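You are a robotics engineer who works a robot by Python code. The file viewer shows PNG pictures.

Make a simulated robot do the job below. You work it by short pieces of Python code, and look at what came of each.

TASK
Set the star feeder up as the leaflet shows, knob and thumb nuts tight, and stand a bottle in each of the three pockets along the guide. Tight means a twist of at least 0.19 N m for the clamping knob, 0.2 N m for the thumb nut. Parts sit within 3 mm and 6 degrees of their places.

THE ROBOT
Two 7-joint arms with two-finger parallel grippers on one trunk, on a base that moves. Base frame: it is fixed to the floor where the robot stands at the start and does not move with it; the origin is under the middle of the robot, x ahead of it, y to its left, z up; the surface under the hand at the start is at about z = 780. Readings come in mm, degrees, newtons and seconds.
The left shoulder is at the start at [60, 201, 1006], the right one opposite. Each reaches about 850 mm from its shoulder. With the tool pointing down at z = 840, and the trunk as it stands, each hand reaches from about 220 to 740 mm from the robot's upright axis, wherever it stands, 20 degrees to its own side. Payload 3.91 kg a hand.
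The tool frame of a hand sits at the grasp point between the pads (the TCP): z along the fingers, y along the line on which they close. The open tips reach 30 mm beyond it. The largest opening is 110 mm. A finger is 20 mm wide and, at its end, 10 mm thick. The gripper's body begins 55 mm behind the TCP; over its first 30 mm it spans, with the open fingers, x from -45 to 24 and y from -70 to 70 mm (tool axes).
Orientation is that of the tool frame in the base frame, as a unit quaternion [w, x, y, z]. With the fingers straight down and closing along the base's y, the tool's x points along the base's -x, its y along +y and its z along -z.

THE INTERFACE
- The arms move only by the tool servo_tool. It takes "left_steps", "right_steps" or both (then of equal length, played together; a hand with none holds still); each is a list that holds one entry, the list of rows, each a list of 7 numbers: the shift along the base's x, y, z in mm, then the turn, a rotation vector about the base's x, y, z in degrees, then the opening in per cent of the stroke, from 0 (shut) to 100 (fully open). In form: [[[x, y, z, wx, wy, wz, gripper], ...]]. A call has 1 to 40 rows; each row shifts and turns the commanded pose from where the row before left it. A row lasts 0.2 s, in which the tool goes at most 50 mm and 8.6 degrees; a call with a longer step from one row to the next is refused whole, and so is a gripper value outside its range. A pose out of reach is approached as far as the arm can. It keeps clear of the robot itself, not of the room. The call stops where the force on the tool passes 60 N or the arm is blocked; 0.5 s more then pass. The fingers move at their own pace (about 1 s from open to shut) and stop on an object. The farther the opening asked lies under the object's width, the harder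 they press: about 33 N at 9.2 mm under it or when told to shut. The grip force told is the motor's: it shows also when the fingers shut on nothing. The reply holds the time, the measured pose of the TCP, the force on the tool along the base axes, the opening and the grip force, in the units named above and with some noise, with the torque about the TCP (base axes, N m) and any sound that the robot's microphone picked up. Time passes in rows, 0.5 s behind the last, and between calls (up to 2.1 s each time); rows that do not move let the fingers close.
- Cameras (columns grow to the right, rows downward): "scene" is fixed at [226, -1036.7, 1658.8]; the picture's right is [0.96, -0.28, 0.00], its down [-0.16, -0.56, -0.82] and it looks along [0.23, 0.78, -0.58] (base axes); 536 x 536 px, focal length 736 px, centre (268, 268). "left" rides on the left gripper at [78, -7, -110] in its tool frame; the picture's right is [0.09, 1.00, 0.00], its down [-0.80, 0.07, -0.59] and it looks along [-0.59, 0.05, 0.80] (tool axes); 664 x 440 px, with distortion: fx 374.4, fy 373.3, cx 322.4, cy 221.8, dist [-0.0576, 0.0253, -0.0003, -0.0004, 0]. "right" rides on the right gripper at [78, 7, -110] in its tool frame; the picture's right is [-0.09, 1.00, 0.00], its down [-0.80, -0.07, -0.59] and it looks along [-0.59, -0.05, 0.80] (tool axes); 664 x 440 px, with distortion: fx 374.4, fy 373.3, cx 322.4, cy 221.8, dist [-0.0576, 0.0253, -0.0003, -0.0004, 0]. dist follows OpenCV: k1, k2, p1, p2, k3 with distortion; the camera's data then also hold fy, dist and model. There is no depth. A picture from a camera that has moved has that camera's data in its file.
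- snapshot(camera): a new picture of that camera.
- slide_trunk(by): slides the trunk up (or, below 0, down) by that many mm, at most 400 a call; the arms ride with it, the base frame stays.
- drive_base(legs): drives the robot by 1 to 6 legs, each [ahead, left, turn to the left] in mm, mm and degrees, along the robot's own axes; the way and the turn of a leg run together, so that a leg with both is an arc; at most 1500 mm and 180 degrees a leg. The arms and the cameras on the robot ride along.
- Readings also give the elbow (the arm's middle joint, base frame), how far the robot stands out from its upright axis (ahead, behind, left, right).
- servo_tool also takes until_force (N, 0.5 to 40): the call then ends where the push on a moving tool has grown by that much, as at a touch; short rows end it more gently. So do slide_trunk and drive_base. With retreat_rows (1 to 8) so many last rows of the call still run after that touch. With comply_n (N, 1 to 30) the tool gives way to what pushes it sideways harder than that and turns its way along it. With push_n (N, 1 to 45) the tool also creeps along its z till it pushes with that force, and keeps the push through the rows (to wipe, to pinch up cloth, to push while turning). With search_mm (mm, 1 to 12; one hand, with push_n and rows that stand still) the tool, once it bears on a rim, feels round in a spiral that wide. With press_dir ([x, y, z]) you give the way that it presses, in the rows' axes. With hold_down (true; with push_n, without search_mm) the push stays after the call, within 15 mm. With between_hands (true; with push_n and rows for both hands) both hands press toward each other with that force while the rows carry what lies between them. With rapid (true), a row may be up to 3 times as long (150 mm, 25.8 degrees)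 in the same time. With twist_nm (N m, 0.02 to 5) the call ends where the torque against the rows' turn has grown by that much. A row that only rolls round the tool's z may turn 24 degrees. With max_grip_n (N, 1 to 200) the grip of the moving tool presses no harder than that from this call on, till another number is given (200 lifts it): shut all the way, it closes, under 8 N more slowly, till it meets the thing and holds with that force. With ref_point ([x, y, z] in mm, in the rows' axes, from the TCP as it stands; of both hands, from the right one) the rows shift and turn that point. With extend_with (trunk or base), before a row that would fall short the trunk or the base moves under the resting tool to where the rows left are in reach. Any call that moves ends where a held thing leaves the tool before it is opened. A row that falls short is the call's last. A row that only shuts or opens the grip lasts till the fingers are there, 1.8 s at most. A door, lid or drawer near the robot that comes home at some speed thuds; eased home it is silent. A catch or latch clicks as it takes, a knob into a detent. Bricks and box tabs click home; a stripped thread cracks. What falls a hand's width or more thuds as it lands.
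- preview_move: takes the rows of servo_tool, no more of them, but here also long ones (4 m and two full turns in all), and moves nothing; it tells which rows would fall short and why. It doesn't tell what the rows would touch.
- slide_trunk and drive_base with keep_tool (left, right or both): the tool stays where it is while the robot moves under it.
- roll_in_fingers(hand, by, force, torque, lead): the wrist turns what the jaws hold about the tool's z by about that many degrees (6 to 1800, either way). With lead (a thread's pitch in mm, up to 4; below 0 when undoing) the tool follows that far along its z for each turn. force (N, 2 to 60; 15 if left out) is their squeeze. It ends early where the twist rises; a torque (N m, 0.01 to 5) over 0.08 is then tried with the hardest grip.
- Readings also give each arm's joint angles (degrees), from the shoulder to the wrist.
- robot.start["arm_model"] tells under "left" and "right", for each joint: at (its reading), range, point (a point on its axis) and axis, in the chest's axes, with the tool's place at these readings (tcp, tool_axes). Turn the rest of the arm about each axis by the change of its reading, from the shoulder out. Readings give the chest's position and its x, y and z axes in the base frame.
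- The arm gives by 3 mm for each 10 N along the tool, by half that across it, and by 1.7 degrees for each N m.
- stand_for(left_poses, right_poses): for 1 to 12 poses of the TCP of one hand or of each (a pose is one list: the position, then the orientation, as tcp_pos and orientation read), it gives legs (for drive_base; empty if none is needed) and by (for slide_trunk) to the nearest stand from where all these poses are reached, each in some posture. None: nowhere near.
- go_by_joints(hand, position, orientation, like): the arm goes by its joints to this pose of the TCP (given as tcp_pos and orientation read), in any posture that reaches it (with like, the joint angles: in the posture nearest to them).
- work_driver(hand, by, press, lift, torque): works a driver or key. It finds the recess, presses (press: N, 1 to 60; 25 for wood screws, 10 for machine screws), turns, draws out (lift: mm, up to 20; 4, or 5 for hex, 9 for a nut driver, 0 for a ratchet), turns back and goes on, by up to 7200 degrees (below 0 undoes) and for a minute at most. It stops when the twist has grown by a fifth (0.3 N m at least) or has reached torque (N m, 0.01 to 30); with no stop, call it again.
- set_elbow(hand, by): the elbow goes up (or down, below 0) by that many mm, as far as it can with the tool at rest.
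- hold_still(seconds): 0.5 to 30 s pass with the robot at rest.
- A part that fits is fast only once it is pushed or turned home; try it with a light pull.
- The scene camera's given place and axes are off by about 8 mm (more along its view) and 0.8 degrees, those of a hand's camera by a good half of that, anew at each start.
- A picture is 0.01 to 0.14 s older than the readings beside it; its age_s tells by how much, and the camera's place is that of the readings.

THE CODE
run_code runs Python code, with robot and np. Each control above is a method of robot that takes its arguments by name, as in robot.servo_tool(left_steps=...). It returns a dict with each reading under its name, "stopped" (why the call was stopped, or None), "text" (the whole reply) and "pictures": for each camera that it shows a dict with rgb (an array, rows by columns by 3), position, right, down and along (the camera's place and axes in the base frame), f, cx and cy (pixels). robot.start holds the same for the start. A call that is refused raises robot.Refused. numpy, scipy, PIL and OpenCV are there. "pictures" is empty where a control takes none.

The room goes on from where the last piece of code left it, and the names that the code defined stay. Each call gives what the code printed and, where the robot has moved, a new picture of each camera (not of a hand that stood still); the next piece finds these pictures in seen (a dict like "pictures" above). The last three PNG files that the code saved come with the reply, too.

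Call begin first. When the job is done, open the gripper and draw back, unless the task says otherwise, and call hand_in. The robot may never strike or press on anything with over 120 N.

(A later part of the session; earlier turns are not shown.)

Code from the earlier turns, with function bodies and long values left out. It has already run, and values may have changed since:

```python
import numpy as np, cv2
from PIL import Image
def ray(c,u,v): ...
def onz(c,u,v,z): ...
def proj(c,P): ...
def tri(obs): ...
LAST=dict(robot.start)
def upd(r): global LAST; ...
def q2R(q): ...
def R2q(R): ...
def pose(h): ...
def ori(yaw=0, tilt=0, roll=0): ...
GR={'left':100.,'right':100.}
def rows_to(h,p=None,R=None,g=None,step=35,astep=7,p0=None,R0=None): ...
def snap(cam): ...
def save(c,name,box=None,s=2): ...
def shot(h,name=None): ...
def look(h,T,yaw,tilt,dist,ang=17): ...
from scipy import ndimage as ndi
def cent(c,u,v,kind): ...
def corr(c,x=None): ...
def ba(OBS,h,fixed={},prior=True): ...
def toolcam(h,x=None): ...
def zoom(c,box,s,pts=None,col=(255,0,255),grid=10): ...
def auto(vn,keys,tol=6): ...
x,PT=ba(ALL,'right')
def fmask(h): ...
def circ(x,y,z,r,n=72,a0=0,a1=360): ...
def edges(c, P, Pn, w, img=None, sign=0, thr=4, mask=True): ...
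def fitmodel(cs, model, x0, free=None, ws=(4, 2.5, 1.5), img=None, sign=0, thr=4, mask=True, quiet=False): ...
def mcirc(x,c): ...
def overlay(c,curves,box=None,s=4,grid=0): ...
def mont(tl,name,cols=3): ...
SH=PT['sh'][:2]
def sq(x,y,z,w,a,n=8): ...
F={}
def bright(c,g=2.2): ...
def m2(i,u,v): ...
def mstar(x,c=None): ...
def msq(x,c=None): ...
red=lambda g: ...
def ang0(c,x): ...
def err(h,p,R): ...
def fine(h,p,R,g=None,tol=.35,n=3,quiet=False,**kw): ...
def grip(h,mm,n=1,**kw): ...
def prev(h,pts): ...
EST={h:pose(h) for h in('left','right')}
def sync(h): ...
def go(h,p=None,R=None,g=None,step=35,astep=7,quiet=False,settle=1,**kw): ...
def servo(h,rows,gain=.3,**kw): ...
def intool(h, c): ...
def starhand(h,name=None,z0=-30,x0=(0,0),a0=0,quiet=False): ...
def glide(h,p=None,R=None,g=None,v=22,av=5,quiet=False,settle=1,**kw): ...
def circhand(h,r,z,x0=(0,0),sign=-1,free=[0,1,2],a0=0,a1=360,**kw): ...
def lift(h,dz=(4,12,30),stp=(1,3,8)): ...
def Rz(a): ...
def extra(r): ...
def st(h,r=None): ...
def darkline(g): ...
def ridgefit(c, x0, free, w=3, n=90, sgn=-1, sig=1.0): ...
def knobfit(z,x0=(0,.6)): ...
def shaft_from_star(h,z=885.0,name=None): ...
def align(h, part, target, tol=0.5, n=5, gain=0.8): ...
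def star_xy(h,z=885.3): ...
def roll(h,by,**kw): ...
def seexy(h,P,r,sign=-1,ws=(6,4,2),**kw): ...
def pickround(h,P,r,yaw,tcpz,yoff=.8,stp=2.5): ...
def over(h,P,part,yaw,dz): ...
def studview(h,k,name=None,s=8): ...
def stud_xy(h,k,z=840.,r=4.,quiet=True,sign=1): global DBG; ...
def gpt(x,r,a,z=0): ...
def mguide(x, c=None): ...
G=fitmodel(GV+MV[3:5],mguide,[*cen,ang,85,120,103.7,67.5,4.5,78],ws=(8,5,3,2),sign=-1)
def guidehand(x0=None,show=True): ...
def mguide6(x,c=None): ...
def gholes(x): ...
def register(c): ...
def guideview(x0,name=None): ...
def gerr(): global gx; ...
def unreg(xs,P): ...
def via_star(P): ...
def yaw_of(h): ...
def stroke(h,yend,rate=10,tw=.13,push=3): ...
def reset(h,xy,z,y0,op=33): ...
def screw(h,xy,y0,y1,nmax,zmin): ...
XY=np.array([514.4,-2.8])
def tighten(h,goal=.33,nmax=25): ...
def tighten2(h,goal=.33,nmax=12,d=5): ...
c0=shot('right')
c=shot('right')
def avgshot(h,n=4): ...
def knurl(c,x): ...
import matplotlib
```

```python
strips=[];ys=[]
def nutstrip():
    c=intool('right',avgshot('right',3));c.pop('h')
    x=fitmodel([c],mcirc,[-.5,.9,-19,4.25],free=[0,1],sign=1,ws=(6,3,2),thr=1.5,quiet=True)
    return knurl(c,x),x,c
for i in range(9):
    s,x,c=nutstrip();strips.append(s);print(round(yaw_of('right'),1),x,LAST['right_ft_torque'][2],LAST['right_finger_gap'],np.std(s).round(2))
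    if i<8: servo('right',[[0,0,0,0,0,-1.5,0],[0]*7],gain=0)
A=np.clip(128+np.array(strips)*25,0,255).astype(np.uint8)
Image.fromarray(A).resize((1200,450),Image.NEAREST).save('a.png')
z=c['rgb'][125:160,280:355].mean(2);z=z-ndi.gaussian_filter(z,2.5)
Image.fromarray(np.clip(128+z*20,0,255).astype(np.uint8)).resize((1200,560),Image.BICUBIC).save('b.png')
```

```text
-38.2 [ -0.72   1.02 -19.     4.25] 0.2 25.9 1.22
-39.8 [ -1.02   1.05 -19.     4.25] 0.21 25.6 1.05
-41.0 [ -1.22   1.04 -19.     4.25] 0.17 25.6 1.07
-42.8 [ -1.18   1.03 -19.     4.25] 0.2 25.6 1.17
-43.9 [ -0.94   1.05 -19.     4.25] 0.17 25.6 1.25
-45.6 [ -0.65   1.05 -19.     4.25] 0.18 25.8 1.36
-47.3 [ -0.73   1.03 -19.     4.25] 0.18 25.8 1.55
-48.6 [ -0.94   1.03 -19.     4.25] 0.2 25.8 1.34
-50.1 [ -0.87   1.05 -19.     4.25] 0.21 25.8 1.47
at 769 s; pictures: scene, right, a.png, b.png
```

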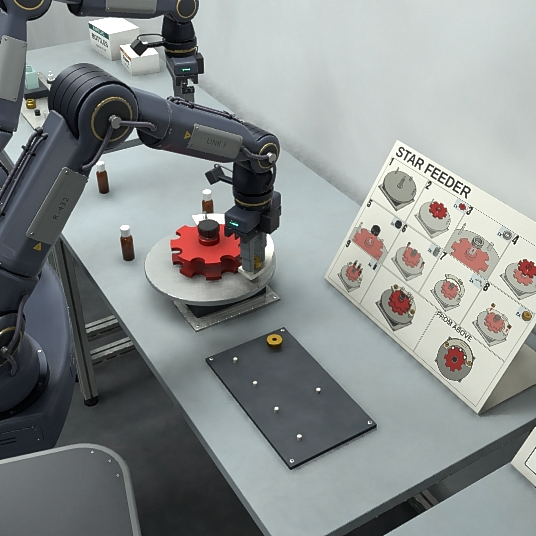

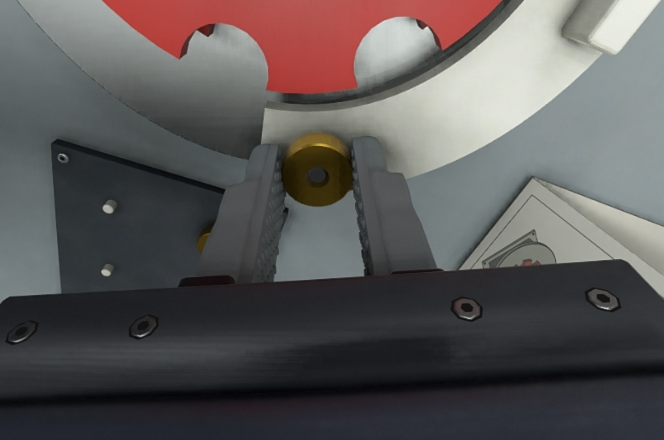

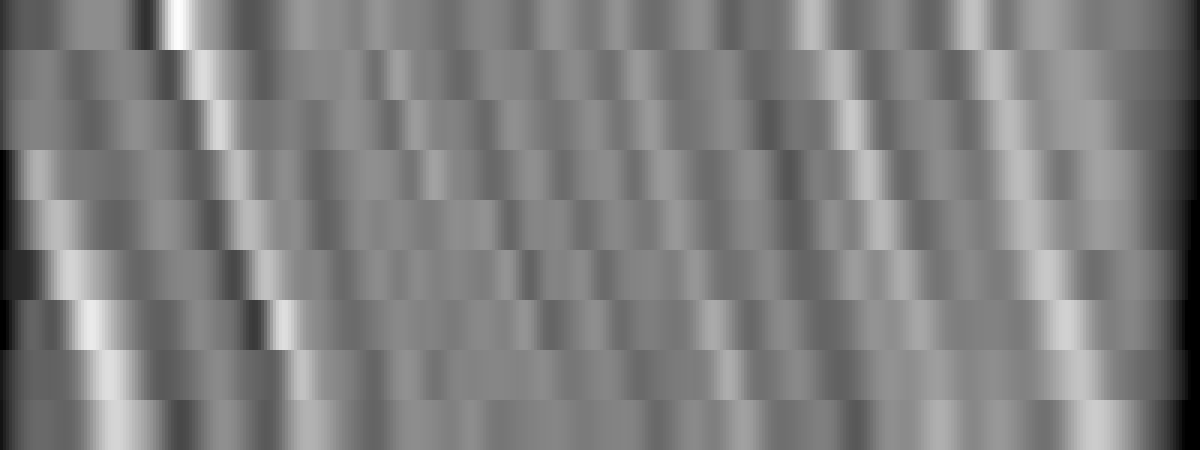

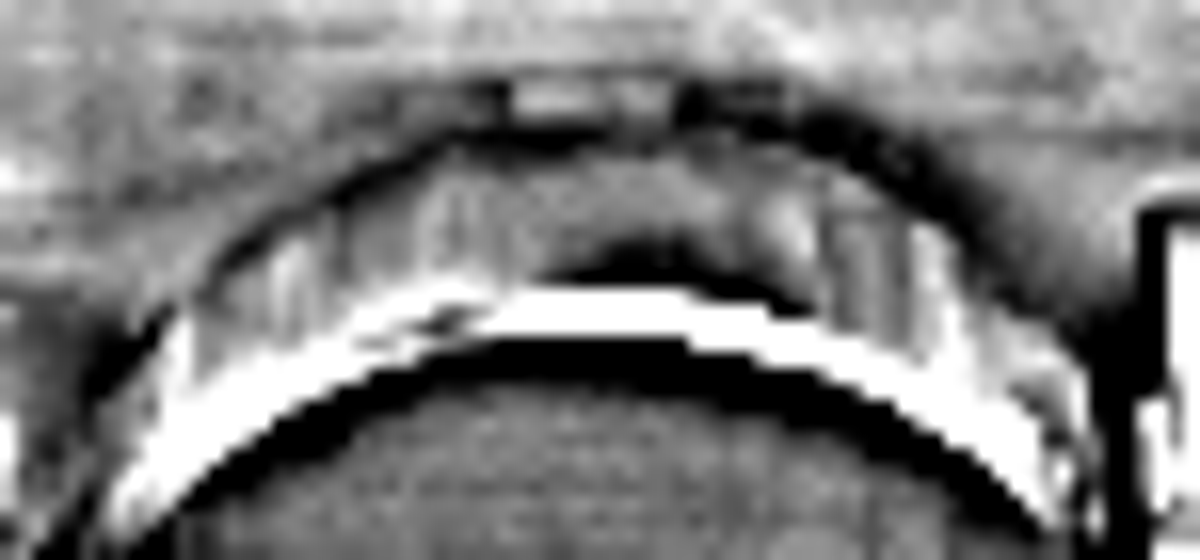

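```python
for i in range(3):
    r=upd(robot.hold_still(seconds=1));print(r['right_ft_torque'],r['right_finger_gap'])
reset('right',XY,903.5,30);st('right')
for rate,tw in((6,.27),(12,.27)):
    y=yaw_of('right')
    r=servo('right',[[0,0,0,0,0,-rate,0]]*5,twist_nm=tw);print(rate,tw,'turned',round(y-yaw_of('right'),1));st('right');extra(r)
    grip('right',33,n=2);grip('right',0,n=3)
```

```text
[0.02, -0.06, 0.08] 25.8
[0.0, -0.07, 0.11] 25.8
[0.02, -0.07, 0.09] 25.8
r t 775.9 p [514.5  -4.  903.3] ypr [29.8   0.05  0.25] F [0.2, -1.4, -0.1] T [-0.05, -0.03, 0.01] gap 25.9 gf 32.9 
6 0.27 turned 29.5
r t 778.6 p [514.5  -3.4 903.4] ypr [ 0.34 -0.11  0.11] F [-1.8, 1.6, 0.3] T [0.03, 0.03, 0.2] gap 25.9 gf 33.1 
r t 779.5 p [513.9  -4.3 902.7] ypr [-0.34  0.    0.  ] F [0.8, -0.4, -0.2] T [0.02, 0.03, -0.03] gap 33.0 gf 0.1 
r t 780.7 p [512.8  -3.1 902.7] ypr [-0.34  0.    0.  ] F [1.3, 3.0, 0.1] T [0.01, -0.06, -0.02] gap 25.8 gf 33.0 
12 0.27 turned 55.7
r t 783.2 p [513.2  -2.8 903.1] ypr [-56.05  -0.04   0.41] F [1.5, 0.0, -0.1] T [0.01, -0.01, -0.14] gap 25.8 gf 32.7 | stopped in row 5 (right hand): the torque grew by the amount asked
r t 783.9 p [512.8  -3.3 903.7] ypr [-55.44  -0.1    0.31] F [0.5, 0.5, 0.5] T [-0.01, -0.04, 0.01] gap 32.9 gf 0.1 
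r t 785.1 p [513.   -3.  902.3] ypr [-55.44  -0.05   0.15] F [0.5, -0.4, -1.1] T [0.0, 0.05, -0.02] gap 26.3 gf 33.2
at 785 s; pictures: scene, right
```

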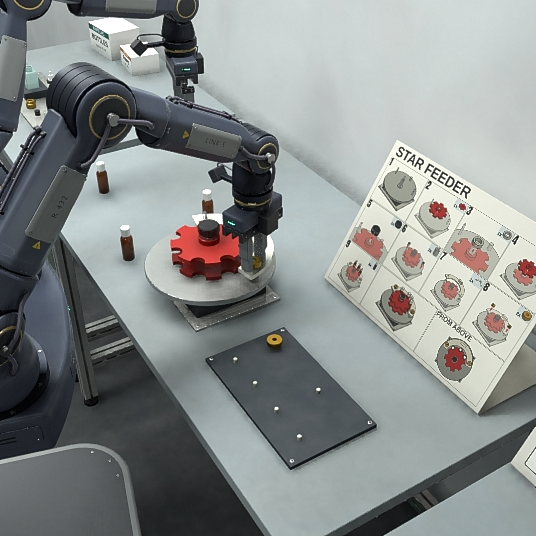

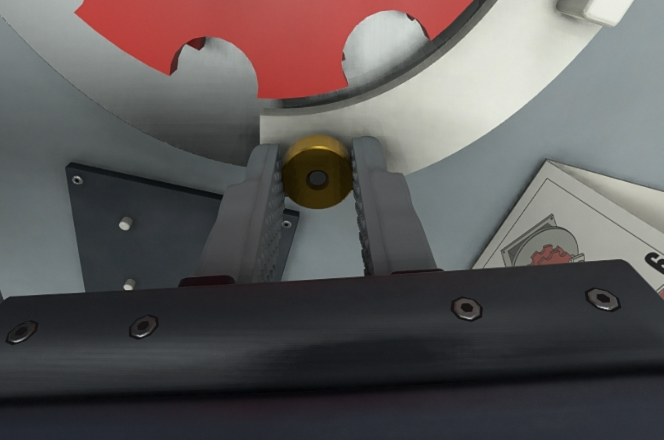

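```python
for i in range(8):
    r=servo('right',[[0,0,.7,0,0,0,0]]*2+[[0]*7],gain=0);print(r['right_tcp_pos'],r['right_contact_force'],r['right_finger_gap'])
    if r['right_contact_force'][2]<-24 or r['right_tcp_pos'][2]>906.5:break
grip('right',33,n=2);sync('right')
```

```text
[513.0, -3.0, 902.3] [2.0, -0.7, -2.1] 26.3
[513.0, -3.0, 902.3] [2.6, -1.3, -9.3] 26.3
[513.0, -3.0, 902.3] [2.4, -0.6, -12.2] 26.3
[513.1, -2.8, 904.3] [-0.7, -0.2, -16.0] 26.0
[513.6, -2.8, 905.8] [0.0, -0.4, -15.9] 25.7
[513.3, -2.4, 906.6] [1.2, 1.5, -16.5] 25.7
r t 791.4 p [514.2  -2.6 906.5] ypr [-55.28  -0.15   0.21] F [-0.3, 0.0, 0.0] T [0.0, -0.01, -0.02] gap 32.7 gf 0.0
at 791 s; pictures: scene, right
```

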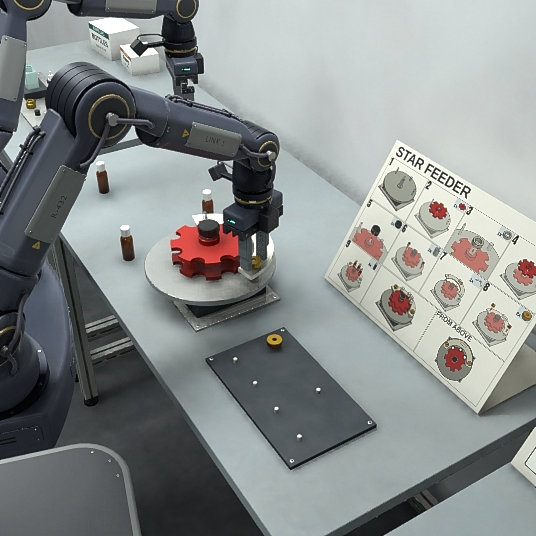

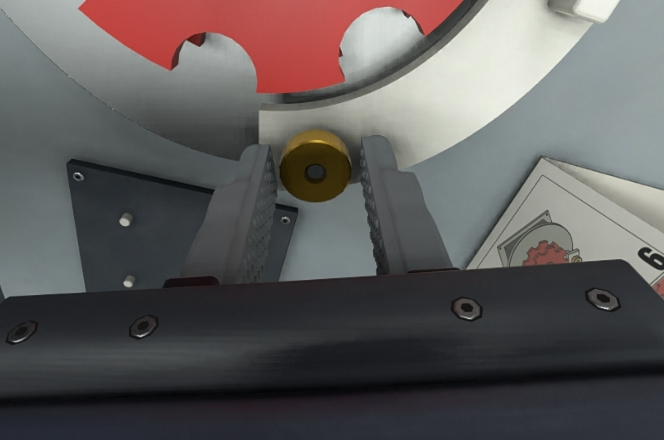

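```python
go('right',[514.3,-2.6,925],ori(-20),step=8)
grip('right',18,n=2)
c=corr(shot('right'));x=fitmodel([c],mcirc,[*XY,886,4.25],free=[0,1],sign=1,ws=(6,3,2),thr=1.5)
T=x[:2]-Rz(-20).apply([0,.9,0])[:2]
go('right',[*T,921],settle=2)
r=go('right',[*T,910],step=1,until_force=4);extra(r)
for i in range(4):
    r=servo('right',[[0]*6+[GR['right']]]*(8 if i==0 else 1)+[[0,0,0,0,0,-3,GR['right']]]*3,push_n=15,hold_down=True);st('right');extra(r)
```

```text
r t 792.9 p [513.3  -1.6 930.6] ypr [-20.51   0.13   0.09] F [0.8, 0.0, -0.4] T [0.0, -0.03, 0.01] gap 32.7 gf 0.1 
r t 793.8 p [514.6  -1.5 930.2] ypr [-20.51   0.11  -0.02] F [0.0, 0.3, 0.0] T [0.01, 0.01, 0.0] gap 18.0 gf 0.1 
fit [514.6   -1.26 886.     4.25] n 69 med 0.23
r t 794.5 p [513.7  -3.6 920.2] ypr [-20.51   0.11  -0.02] F [-0.6, -0.3, -0.2] T [-0.01, 0.01, -0.02] gap 18.0 gf 0.0 
r t 796.7 p [515.8  -3.3 915.7] ypr [-20.51   0.11  -0.02] F [-0.2, -0.6, -0.6] T [0.01, 0.0, 0.0] gap 18.0 gf 0.0 | stopped in row 9 (right hand): the force on the tool changed by as much as was asked
r t 799.3 p [514.6  -3.6 916.3] ypr [-28.96   0.06   0.22] F [-0.4, -0.4, 14.6] T [-0.15, 0.11, 0.07] gap 18.0 gf 0.1 
r t 800.5 p [516.9  -5.2 915.3] ypr [-38.07  -0.1    0.4 ] F [2.4, -2.4, 18.6] T [-0.25, 0.06, 0.13] gap 18.0 gf 0.4 
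r t 801.7 p [517.1  -5.3 916.1] ypr [-46.93  -0.43   0.44] F [4.4, -5.3, 16.2] T [-0.23, 0.03, 0.15] gap 18.0 gf 0.0 
r t 802.9 p [516.7  -5.5 916.1] ypr [-56.05  -0.3    0.42] F [2.6, -6.1, 15.4] T [-0.22, 0.06, 0.11] gap 18.1 gf 0.4
at 803 s; pictures: scene, right
```

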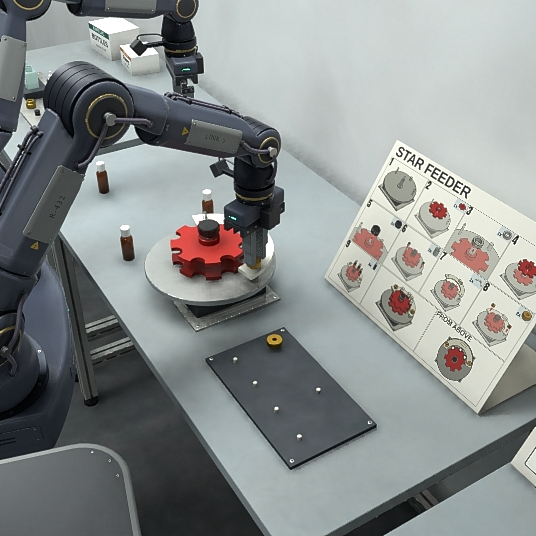

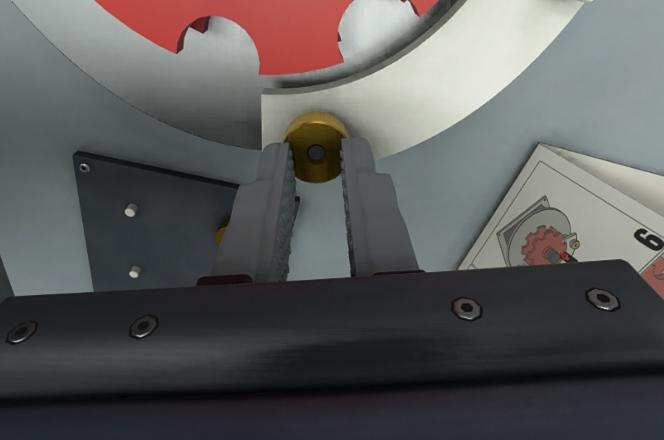

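```python
def nutxy(h,XY):
    c=corr(shot(h));return fitmodel([c],mcirc,[*XY,886,4.25],free=[0,1],sign=1,ws=(7,3,2),thr=1.5,quiet=True)[:2]
def topturn(h,XY,yaw,push=35,goal=.31,n=10,d=2.5,yoff=.9):
    go(h,[*pose(h)[0][:2],922],step=4,quiet=True)
    grip(h,18,n=2)
    glide(h,[*XY,920],ori(yaw),quiet=True)
    align(h,[0,yoff,-30],lambda:nutxy(h,XY),tol=.8,gain=.6,n=4)
    r=go(h,EST[h][0]+[0,0,-10],step=1,until_force=4);extra(r)
    assert r['stopped']
    g=GR[h];N=nutxy(h,XY)
    r=servo(h,[[0]*6+[g]]*10,push_n=push,hold_down=True);st(h);extra(r)
    for i in range(n):
        r=servo(h,[[0,0,0,0,0,-d/2,g]]*2,push_n=push,hold_down=True)
        p=pose(h)[0];Fv=r[h+'_contact_force'];e=(p[:2]-N)/1000
        T=r[h+'_ft_torque'][2]+e[0]*Fv[1]-e[1]*Fv[0]
        print(round(yaw_of(h),1),p,Fv,r[h+'_ft_torque'],'T axis',round(T,3),r['stopped']);extra(r)
        if T>=goal or np.linalg.norm(e)>.005 or r['stopped']:break
    sync(h);go(h,pose(h)[0]+[0,0,12],step=3)
topturn('right',XY,-25)
```

```text
r t 804.2 p [514.4  -5.1 916.1] ypr [-55.95   0.01   0.26] F [1.7, -1.3, 4.8] T [-0.05, 0.04, 0.01] gap 17.7 gf 0.0 
  err [-0.45 -0.38]
r t 808.2 p [514.6  -1.1 915.7] ypr [-25.65  -0.14  -0.09] F [0.4, 0.1, 0.5] T [-0.01, 0.0, 0.0] gap 17.7 gf 0.0 | stopped in row 6 (right hand): the force on the tool changed by as much as was asked
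r t 810.3 p [515.   -0.9 915.4] ypr [-25.29   0.06  -0.25] F [-6.2, -2.9, 34.2] T [-0.29, 0.18, -0.08] gap 17.5 gf 0.1 
-27.3 [515.4  -0.9 915.3] [-4.4, -3.5, 34.1] [-0.23, 0.15, 0.17] T axis 0.172 None
-29.8 [515.9  -1.  915.3] [-3.2, -4.7, 33.0] [-0.19, 0.21, 0.25] T axis 0.247 None
-32.2 [514.5  -0.6 915.8] [-0.4, -5.3, 36.4] [-0.32, 0.34, 0.23] T axis 0.231 None
-34.8 [515.   -1.  915.8] [-1.6, -4.8, 35.4] [-0.28, 0.25, 0.25] T axis 0.25 None
-37.1 [516.9  -2.4 915.6] [0.6, -4.9, 36.1] [-0.32, 0.22, 0.28] T axis 0.269 None
-39.6 [517.2  -2.8 915.5] [0.5, -4.9, 32.4] [-0.24, 0.19, 0.27] T axis 0.258 None
-42.1 [517.5  -2.2 915.7] [-0.5, -6.5, 36.1] [-0.34, 0.35, 0.31] T axis 0.292 None
-45.0 [517.6  -2.7 915.7] [0.7, -8.1, 35.0] [-0.2, 0.12, 0.27] T axis 0.247 None
-47.4 [517.1  -3.2 915.7] [1.6, -9.1, 35.7] [-0.38, 0.39, 0.3] T axis 0.28 None
-49.5 [517.4  -3.6 915.7] [0.6, -9.2, 35.4] [-0.21, 0.15, 0.3] T axis 0.276 None
r t 818.7 p [517.6  -3.4 915.7] ypr [-50.16  -0.26   0.25] F [6.5, -4.5, 9.4] T [-0.18, -0.12, 0.09] gap 17.5 gf 0.0
at 819 s; pictures: scene, right
```

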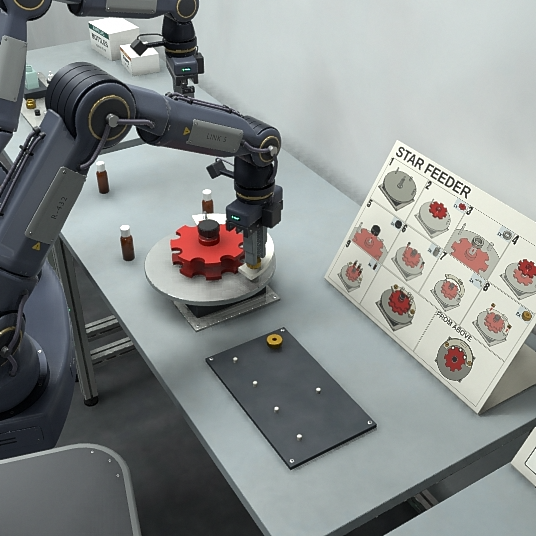

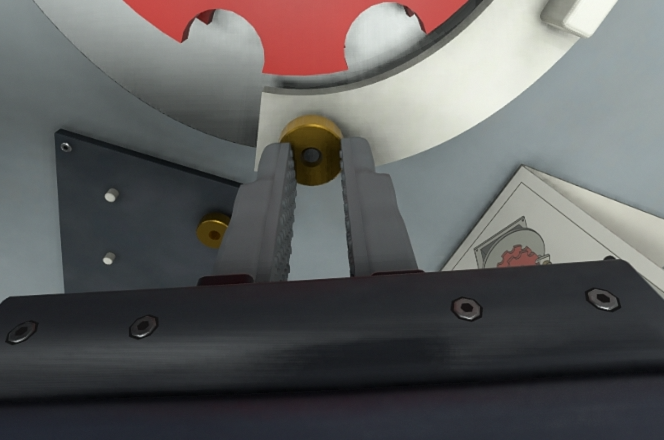

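```python
r=servo('right',[[0,0,3,0,0,0,GR['right']]]*3+[[0,0,10,0,0,0,GR['right']]]*4+[[0]*6+[GR['right']]]*2);st('right');sync('right')
c=shot('right');t=zoom(c,(200,40,440,200),4,grid=0)
glide('right',[514.7,-131,950],ori(78),g=36,v=30,av=8)
glide('right',[514.7,-131,858],ori(78))
NU=pickround('right',F['n2'],13.3,78,821)
mont([t],'b.png')
c,x=circhand('right',4.2,-18,x0=(-.3,.9),sign=1,free=[0,1,3],thr=1.5)
```

```text
r t 820.6 p [513.8  -0.9 961.3] ypr [-50.16   0.26   0.01] F [-0.3, 0.4, -0.5] T [-0.01, -0.01, -0.01] gap 18.0 gf 0.0 
r t 826.2 p [ 516.1 -130.5  950.3] ypr [77.5  -0.13  0.34] F [0.0, -0.5, -0.1] T [-0.03, 0.02, 0.02] gap 39.7 gf 0.0 
r t 828.5 p [ 514.5 -131.   858.3] ypr [78.07  0.16 -0.02] F [-0.3, 0.0, -0.2] T [-0.01, -0.01, 0.0] gap 39.7 gf 0.2 
fit [ 513.9  -132.28  803.38   13.3 ] n 64 med 0.26
r t 831.5 p [ 515.  -132.3  818.9] ypr [78.07  0.16 -0.02] F [-0.4, 0.4, -0.6] T [-0.01, 0.0, 0.0] gap 39.7 gf 0.1 
  err [0.94 0.17]
  err [-0.98  0.65]
  err [ 0.88 -3.03]
fit [ 515.09 -133.12  803.38   13.4 ] n 71 med 0.24
r t 834.4 p [ 514.6 -130.4  819.2] ypr [78.07  0.16 -0.02] F [-0.1, 0.2, 1.1] T [-0.02, 0.01, 0.01] gap 25.6 gf 32.5 
r t 835.7 p [ 514.5 -131.9  824. ] ypr [78.07  0.16 -0.02] F [-1.2, 0.2, -0.7] T [0.0, -0.02, 0.02] gap 25.6 gf 32.6 
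r t 837.0 p [ 514.3 -131.9  836.2] ypr [78.07  0.16 -0.02] F [-0.4, -0.8, -1.2] T [0.01, -0.02, -0.03] gap 25.6 gf 33.5 
r t 838.3 p [ 514.9 -130.6  866.3] ypr [78.07  0.16 -0.02] F [-0.4, 0.0, -0.2] T [0.01, 0.02, -0.01] gap 25.6 gf 33.1 
fit [ -3.42   1.03 -15.42  12.28] n 35 med 0.26
fit [ -0.59   0.87 -18.     4.31] n 72 med 0.08
at 838 s; pictures: scene, right, a.png, b.png
```

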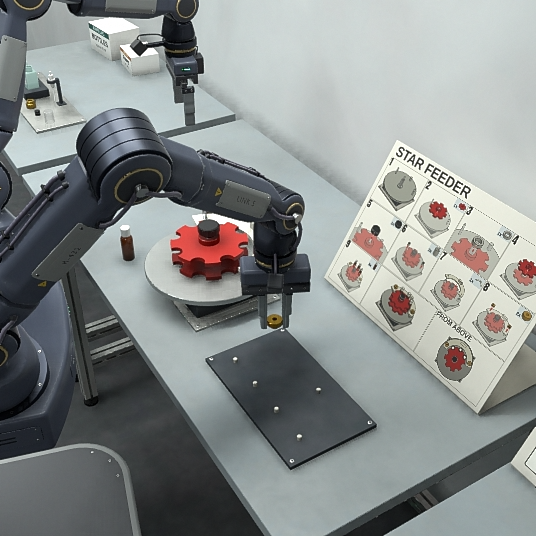

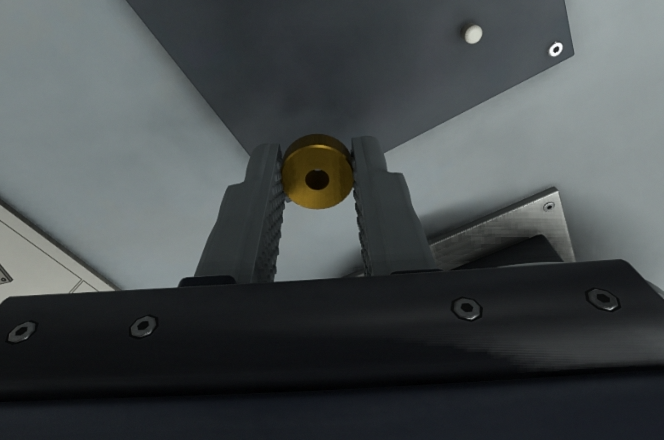

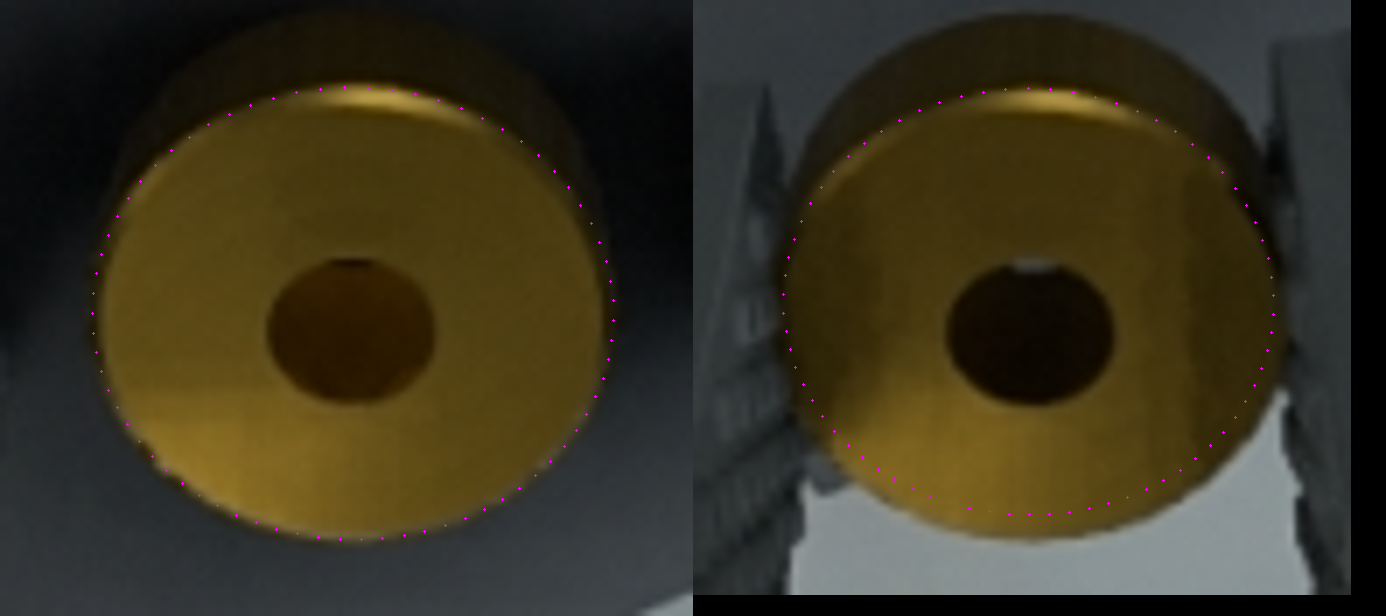

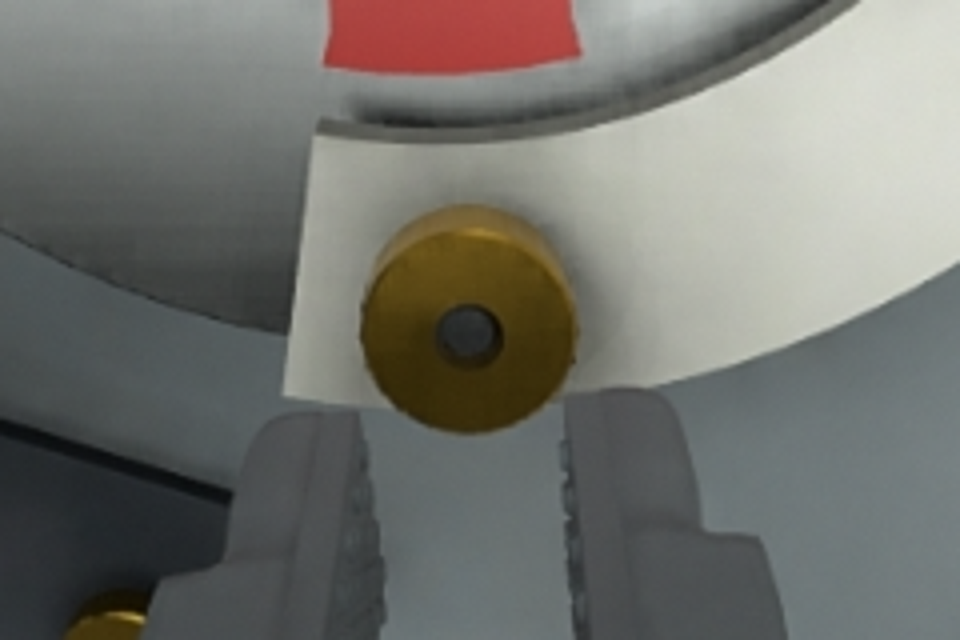

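```python
part=np.array([-1.2,.9,-32.5]);yw=78
glide('right',[520,-110,975],ori(yw))
glide('right',[490,175,975],ori(yw),v=30)
glide('right',over('right',PT['stL'],part,yw,40),ori(yw),settle=2)
c,xs=register(corr(shot('right')));print(xs)
P=PT['stL'];u,v=proj(c,P)[0].astype(int)
x=fitmodel([c],mcirc,[*P,3.0],free=[0,1,3],sign=1,ws=(4,2.5,1.5),thr=3);STL=x[:3].copy()
t=overlay(c,[circ(*x,24)],box=(u-35,v-40,u+35,v+40),s=8,grid=10)
mont([t],'a.png')
```

```text
r t 840.3 p [ 521.6 -111.1  974.7] ypr [78.07  0.16 -0.02] F [0.2, 0.0, -0.6] T [0.01, -0.01, 0.04] gap 25.6 gf 32.7 
r t 844.3 p [489.5 175.3 975.4] ypr [77.66 -0.34 -0.13] F [-0.1, 0.2, -1.0] T [0.02, 0.03, -0.04] gap 25.6 gf 33.5 
r t 845.6 p [467.2 184.1 954.7] ypr [77.66 -0.27 -0.22] F [-0.3, -0.4, -0.7] T [-0.01, 0.02, -0.06] gap 25.6 gf 33.1 
[450.37  79.23 889.07  72.21  69.54  13.05  14.88]
fit [466.53 182.33 883.26   3.33] n 68 med 0.36
at 846 s; pictures: scene, right, a.png
```

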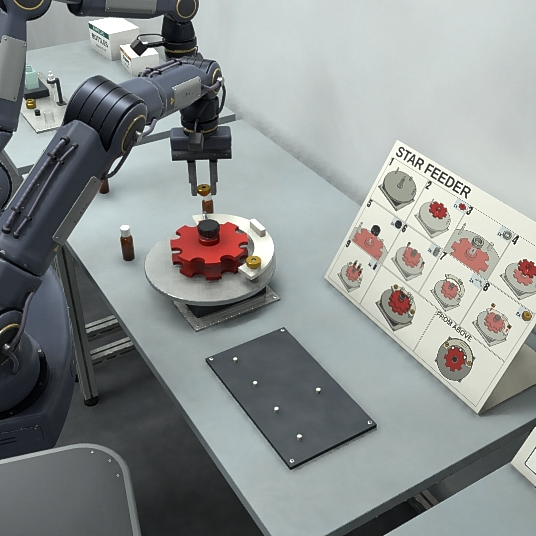

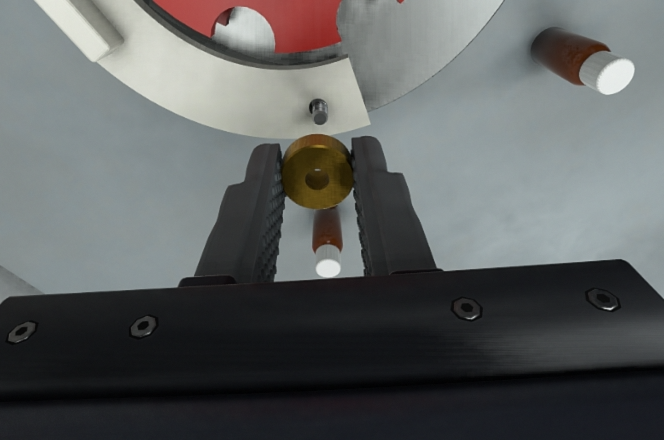

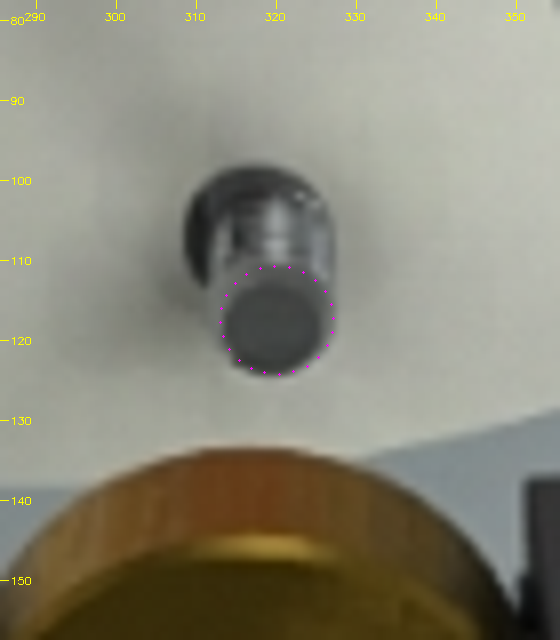

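```python
def guide_xy(c):
    return fitmodel([c],mguide,[*SH,870,14.6,*G[4:]],free=[0,1],sign=-1,ws=(6,3,2),thr=8,quiet=True)[:2]
c=corr(shot('right'));rel=onz(c,319.3,118.1,883.3)[:2]-guide_xy(c);print(rel,guide_xy(c))
tgt=lambda:guide_xy(corr(shot('right')))+rel
glide('right',over('right',PT['stL'],part,yw,5),ori(yw),settle=2)
align('right',part,tgt,tol=.7,gain=.6)
r=go('right',EST['right'][0]+[0,0,-22],step=1,until_force=4);extra(r)
align('right',part,tgt,n=1)
c=shot('right');mont([zoom(bright(c,1.5),(260,90,380,220),6,grid=0)],'a.png')
```

```text
[ 13.23 103.5 ] [452.36  79.48]
r t 847.0 p [466.7 183.  919.9] ypr [78.07 -0.16  0.02] F [0.4, 0.5, -0.8] T [-0.01, -0.02, -0.02] gap 25.6 gf 33.1 
  err [0.37 1.03]
  err [-0.07 -1.24]
  err [-0.58 -1.67]
  err [-1.21  0.81]
  err [-0.87  0.41]
r t 854.2 p [465.5 183.1 906.2] ypr [78.07 -0.07  0.09] F [1.4, -0.3, -0.4] T [-0.06, -0.02, 0.04] gap 25.6 gf 33.0 | stopped in row 17 (right hand): the force on the tool changed by as much as was asked
  err [0.57 0.69]
at 854 s; pictures: scene, right, a.png
```

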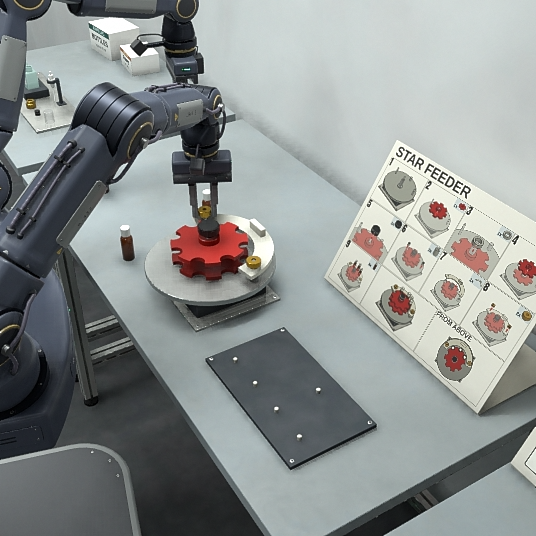

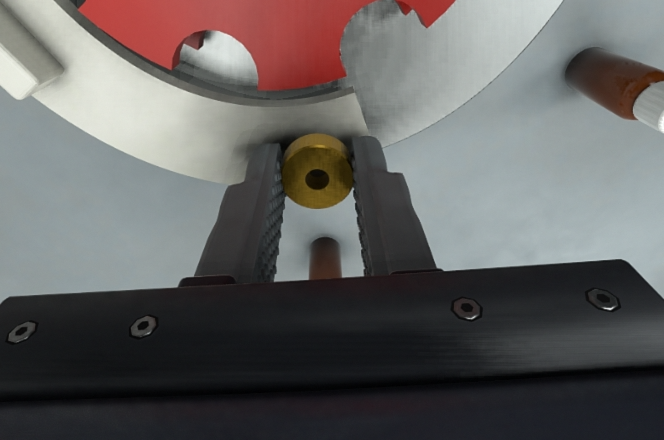

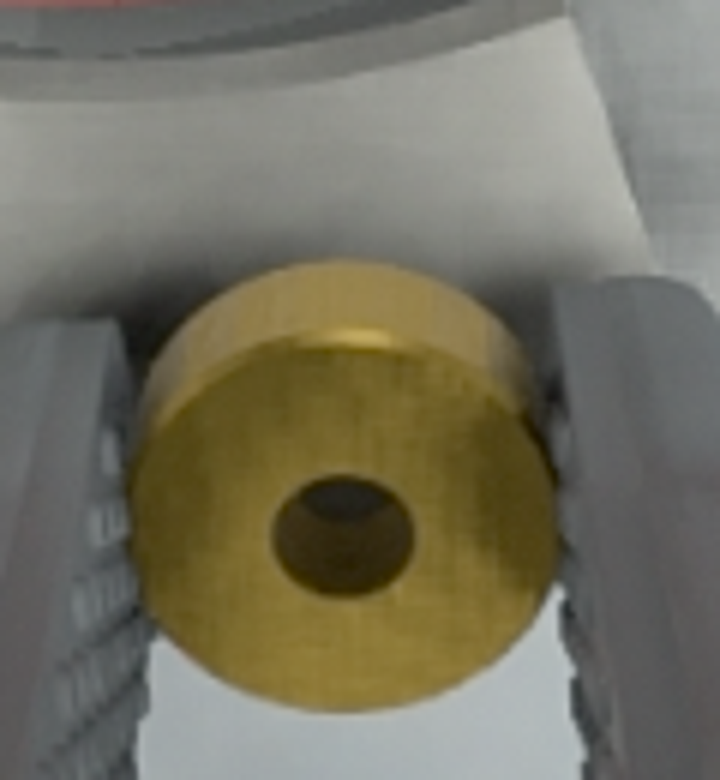

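```python
XY2=np.array([465.9,182.9])
done=screw('right',XY2,110,-60,11,904)
c=shot('right');mont([zoom(bright(c,1.5),(260,90,380,220),6,grid=0)],'a.png')
```

```text
r t 857.6 p [466.3 181.9 905.4] ypr [-60.36  -0.41  -0.03] F [-0.7, -3.6, 2.4] T [-0.05, 0.01, 0.03] gap 25.6 gf 33.2 
r t 868.0 p [466.5 182.3 904.6] ypr [-60.41   0.26  -0.02] F [1.2, -2.6, 3.5] T [-0.09, 0.01, 0.0] gap 26.0 gf 32.7 
r t 878.2 p [466.4 181.9 904.1] ypr [-60.26   0.     0.  ] F [0.6, -2.6, 4.2] T [-0.12, -0.09, 0.03] gap 26.2 gf 33.5 
r t 888.5 p [466.8 182.1 904.2] ypr [-59.85  -0.26   0.02] F [0.3, -4.9, 2.7] T [0.05, -0.03, 0.03] gap 25.9 gf 33.1 
r t 899.0 p [466.1 181.3 901.6] ypr [-60.41  -0.33  -0.34] F [-0.6, -8.2, 2.4] T [0.01, -0.06, 0.06] gap 25.8 gf 33.3 
r t 908.5 p [466.7 182.7 903.1] ypr [-59.75  -0.1    0.06] F [2.6, 3.0, 2.6] T [0.02, 0.03, 0.05] gap 26.0 gf 32.9 
r t 917.5 p [466.2 182.4 904. ] ypr [-60.     0.16   0.04] F [-1.6, 2.2, 3.2] T [0.01, -0.09, 0.03] gap 25.8 gf 33.4 
r t 926.6 p [466.4 183.3 903.2] ypr [-59.59  -0.24   0.27] F [2.2, -1.7, 3.4] T [-0.02, 0.03, 0.01] gap 25.9 gf 33.2 
r t 937.4 p [466.5 182.2 902.1] ypr [-16.21  -0.11   0.02] F [0.6, -0.2, 0.6] T [0.06, 0.04, -0.09] gap 26.1 gf 33.1 | stopped in row 15 (right hand): the torque grew by the amount asked
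turned 1454.5053501312993
at 937 s; pictures: scene, right, a.png
```

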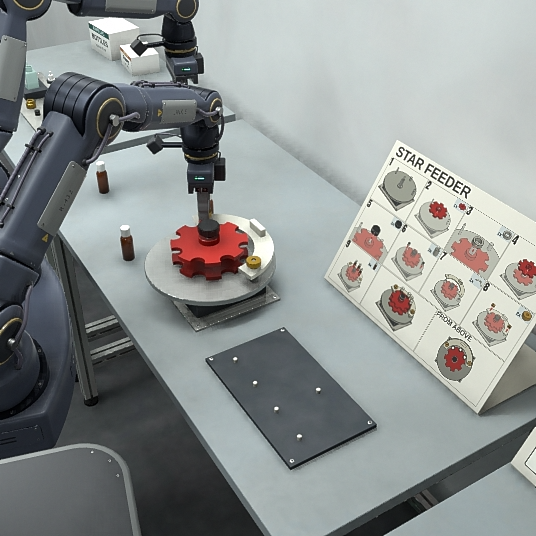

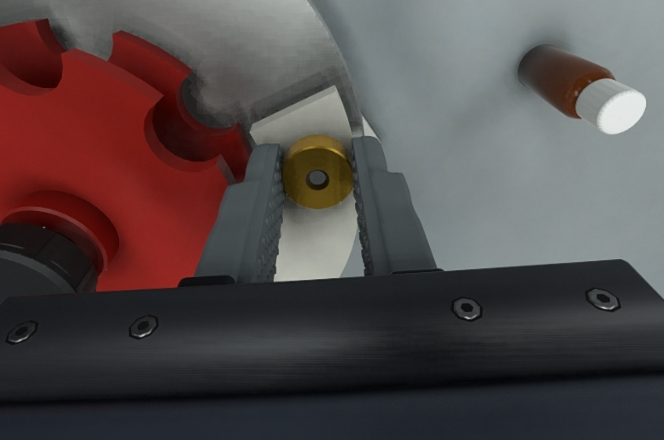

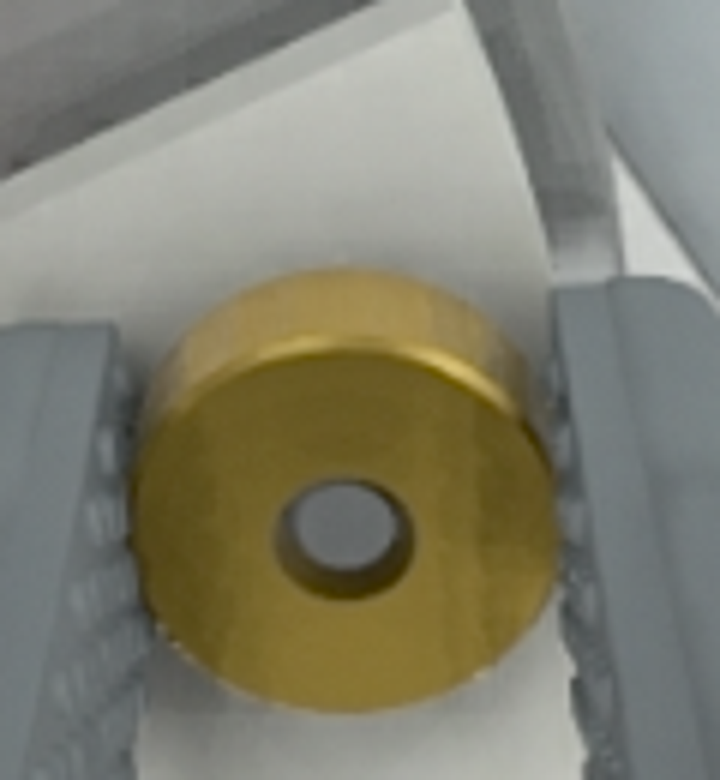

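```python
reset('right',XY2,903.5,110);st('right')
T=tighten2('right',goal=.3,nmax=22,d=7);st('right')
```

```text
r t 942.3 p [464.3 183.5 904.6] ypr [110.04   0.12  -0.23] F [2.6, 0.6, 0.1] T [0.03, -0.07, 0.0] gap 25.7 gf 33.0 
103.2 0.14 [2.5, 0.3, 0.6] ; 96.5 0.17 [1.1, -1.6, 0.2] ; 89.1 0.19 [2.5, -0.9, -0.9] ; 82.5 0.15 [2.7, -1.7, 0.0] ; 75.3 0.14 [4.9, 0.4, -0.1] ; 68.4 0.2 [4.5, -0.1, 0.3] ; 61.6 0.15 [4.7, 0.0, -0.1] ; 54.2 0.18 [3.7, -1.7, 0.2] ; 47.4 0.21 [3.7, -1.0, -1.1] ; 40.7 0.21 [3.3, -3.1, 0.1] ; 33.2 0.21 [1.0, -3.2, 0.2] ; 26.7 0.23 [3.8, -1.1, -0.1] ; 19.0 0.1 [2.6, -1.2, 1.3] ; 12.4 0.15 [3.0, -0.9, 1.2] ; 5.4 0.17 [2.4, -1.8, 0.5] ; -1.4 0.21 [2.5, -1.7, -0.8] ; -8.5 0.2 [-0.7, -1.3, 0.8] ; -15.9 0.18 [-0.7, -0.5, 0.5] ; -22.5 0.2 [-1.8, -1.3, -0.6] ; -29.7 0.19 [0.8, -1.1, -0.5] ; -36.6 0.21 [0.0, -1.1, 0.0] ; -43.5 0.12 [-0.7, 2.1, 0.1] ; 
r t 958.2 p [465.2 183.3 903.3] ypr [-43.54  -0.04  -0.11] F [-0.7, 2.1, 0.1] T [0.0, 0.0, 0.12] gap 25.8 gf 33.1
at 958 s; pictures: scene, right
```

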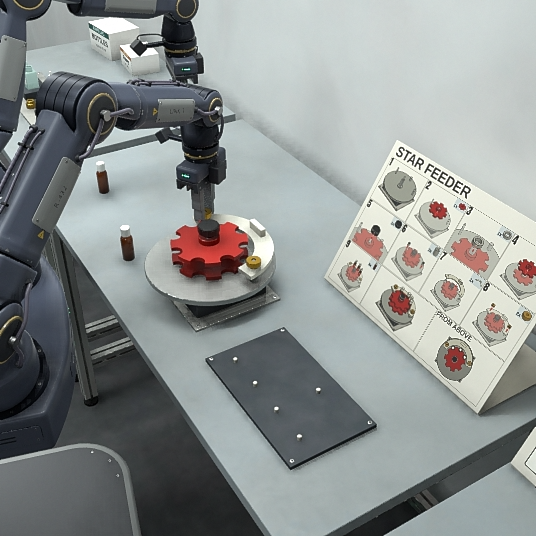

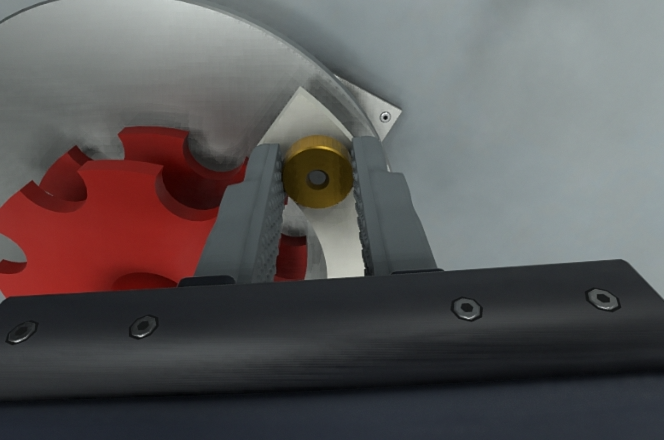

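```python
def wstrip(h,XY,a0):
    c=corr(avgshot(h,3));x=fitmodel([c],mcirc,[*XY,886,4.25],free=[0,1],sign=1,ws=(7,3,2),thr=1.5,quiet=True)
    t=np.radians(np.arange(a0-60,a0+60,.25));out=0;g=c['rgb'].mean(2)
    for z in np.linspace(884,878,10):
        q=proj(c,np.stack([x[0]+13.2*np.cos(t),x[1]+13.2*np.sin(t),z+0*t],1));out=out+ndi.map_coordinates(g,[q[:,1],q[:,0]],order=3)
    out/=10;return out-ndi.gaussian_filter1d(out,14),x[:2]
def topturn(h,XY,yaw,push=36,goal=.31,n=12,d=3,yoff=.9):
    grip(h,18,n=2)
    glide(h,[*XY,920],ori(yaw),quiet=True)
    align(h,[0,yoff,-30],lambda:nutxy(h,XY),tol=.8,gain=.6,n=4)
    r=go(h,EST[h][0]+[0,0,-10],step=1,until_force=4);extra(r)
    assert r['stopped']
    g=GR[h];a0=yaw+180-n*d/2
    r=servo(h,[[0]*6+[g]]*10,push_n=push,hold_down=True);st(h);extra(r)
    s,N=wstrip(h,XY,a0);S=[s]
    for i in range(n):
        r=servo(h,[[0,0,0,0,0,-d/2,g]]*2,push_n=push,hold_down=True)
        s,N=wstrip(h,XY,a0);S.append(s)
        p=pose(h)[0];Fv=r[h+'_contact_force'];e=(p[:2]-N)/1000
        T=r[h+'_ft_torque'][2]+e[0]*Fv[1]-e[1]*Fv[0]
        print(round(yaw_of(h),1),e*1000,Fv,r[h+'_ft_torque'],'T axis',round(T,3),r['stopped'] or '');extra(r)
        if T>=goal or np.linalg.norm(e)>.0055 or r['stopped']:break
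    r=servo(h,[[0,0,4,0,0,0,g]]*6+[[0]*6+[g]]*2);st(h);sync(h)
    A=np.clip(128+np.array(S)*25,0,255).astype(np.uint8)
    Image.fromarray(A).resize((1440,40*len(S)),Image.NEAREST).save('a.png')
grip('right',33,n=2);sync('right')
glide('right',[*XY2,926],ori(-43))
glide('right',[*XY2,924],ori(100),av=8)
topturn('right',XY2,100)
```

```text
r t 959.1 p [464.9 183.5 903.5] ypr [-44.2    0.02  -0.26] F [-0.1, 1.1, 0.1] T [0.0, 0.01, 0.0] gap 33.1 gf 0.0 
r t 960.1 p [467.  183.7 925. ] ypr [-42.71   0.     0.  ] F [0.0, 0.5, 0.4] T [0.01, 0.03, 0.0] gap 33.1 gf 0.1 
r t 966.2 p [466.9 183.5 925. ] ypr [99.98  0.21  0.42] F [-0.4, 0.8, 0.6] T [-0.01, 0.01, 0.04] gap 33.1 gf 0.0 
r t 967.2 p [466.2 184.7 925.4] ypr [100.39   0.12   0.5 ] F [-0.5, 0.1, 0.1] T [-0.03, 0.02, 0.0] gap 17.7 gf 0.2 
  err [ 1.32 -0.73]
  err [-0.48  0.05]
r t 970.9 p [467.7 180.9 916.3] ypr [99.82 -0.24 -0.1 ] F [-0.1, 0.2, -0.4] T [0.04, 0.01, 0.0] gap 17.7 gf 0.0 | stopped in row 8 (right hand): the force on the tool changed by as much as was asked
r t 973.1 p [467.9 180.8 916.2] ypr [99.82 -0.4  -0.12] F [-1.4, -4.6, 34.9] T [-0.21, 0.34, 0.12] gap 18.0 gf 0.4 
97.4 [ 2.47 -1.05] [-1.6, -4.8, 36.9] [-0.23, 0.24, 0.26] T axis 0.246 
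94.6 [ 1.62 -1.  ] [-2.1, -5.9, 36.9] [-0.14, 0.23, 0.26] T axis 0.248 
91.6 [ 1.48 -1.87] [-1.8, -6.9, 35.0] [-0.27, 0.28, 0.3] T axis 0.286 
88.7 [ 1.62 -3.13] [-1.4, -7.6, 34.4] [-0.09, 0.24, 0.28] T axis 0.263 
85.5 [ 1.57 -1.8 ] [-1.9, -7.8, 34.8] [-0.2, 0.3, 0.28] T axis 0.264 
82.6 [ 1.22 -1.33] [-2.6, -8.9, 34.8] [-0.19, 0.3, 0.31] T axis 0.296 
79.6 [ 1.93 -1.53] [-2.3, -9.9, 35.0] [-0.29, 0.26, 0.31] T axis 0.287 
76.8 [ 2.37 -3.82] [-2.0, -9.3, 35.3] [-0.28, 0.26, 0.29] T axis 0.26 
73.7 [ 2.52 -3.19] [-4.0, -11.8, 35.6] [-0.19, 0.35, 0.38] T axis 0.338 
r t 981.4 p [466.7 183.1 920.5] ypr [73.17 -0.09 -0.07] F [-0.8, -0.1, -0.3] T [0.0, -0.01, 0.01] gap 17.9 gf 0.0
at 981 s; pictures: scene, right, a.png
```

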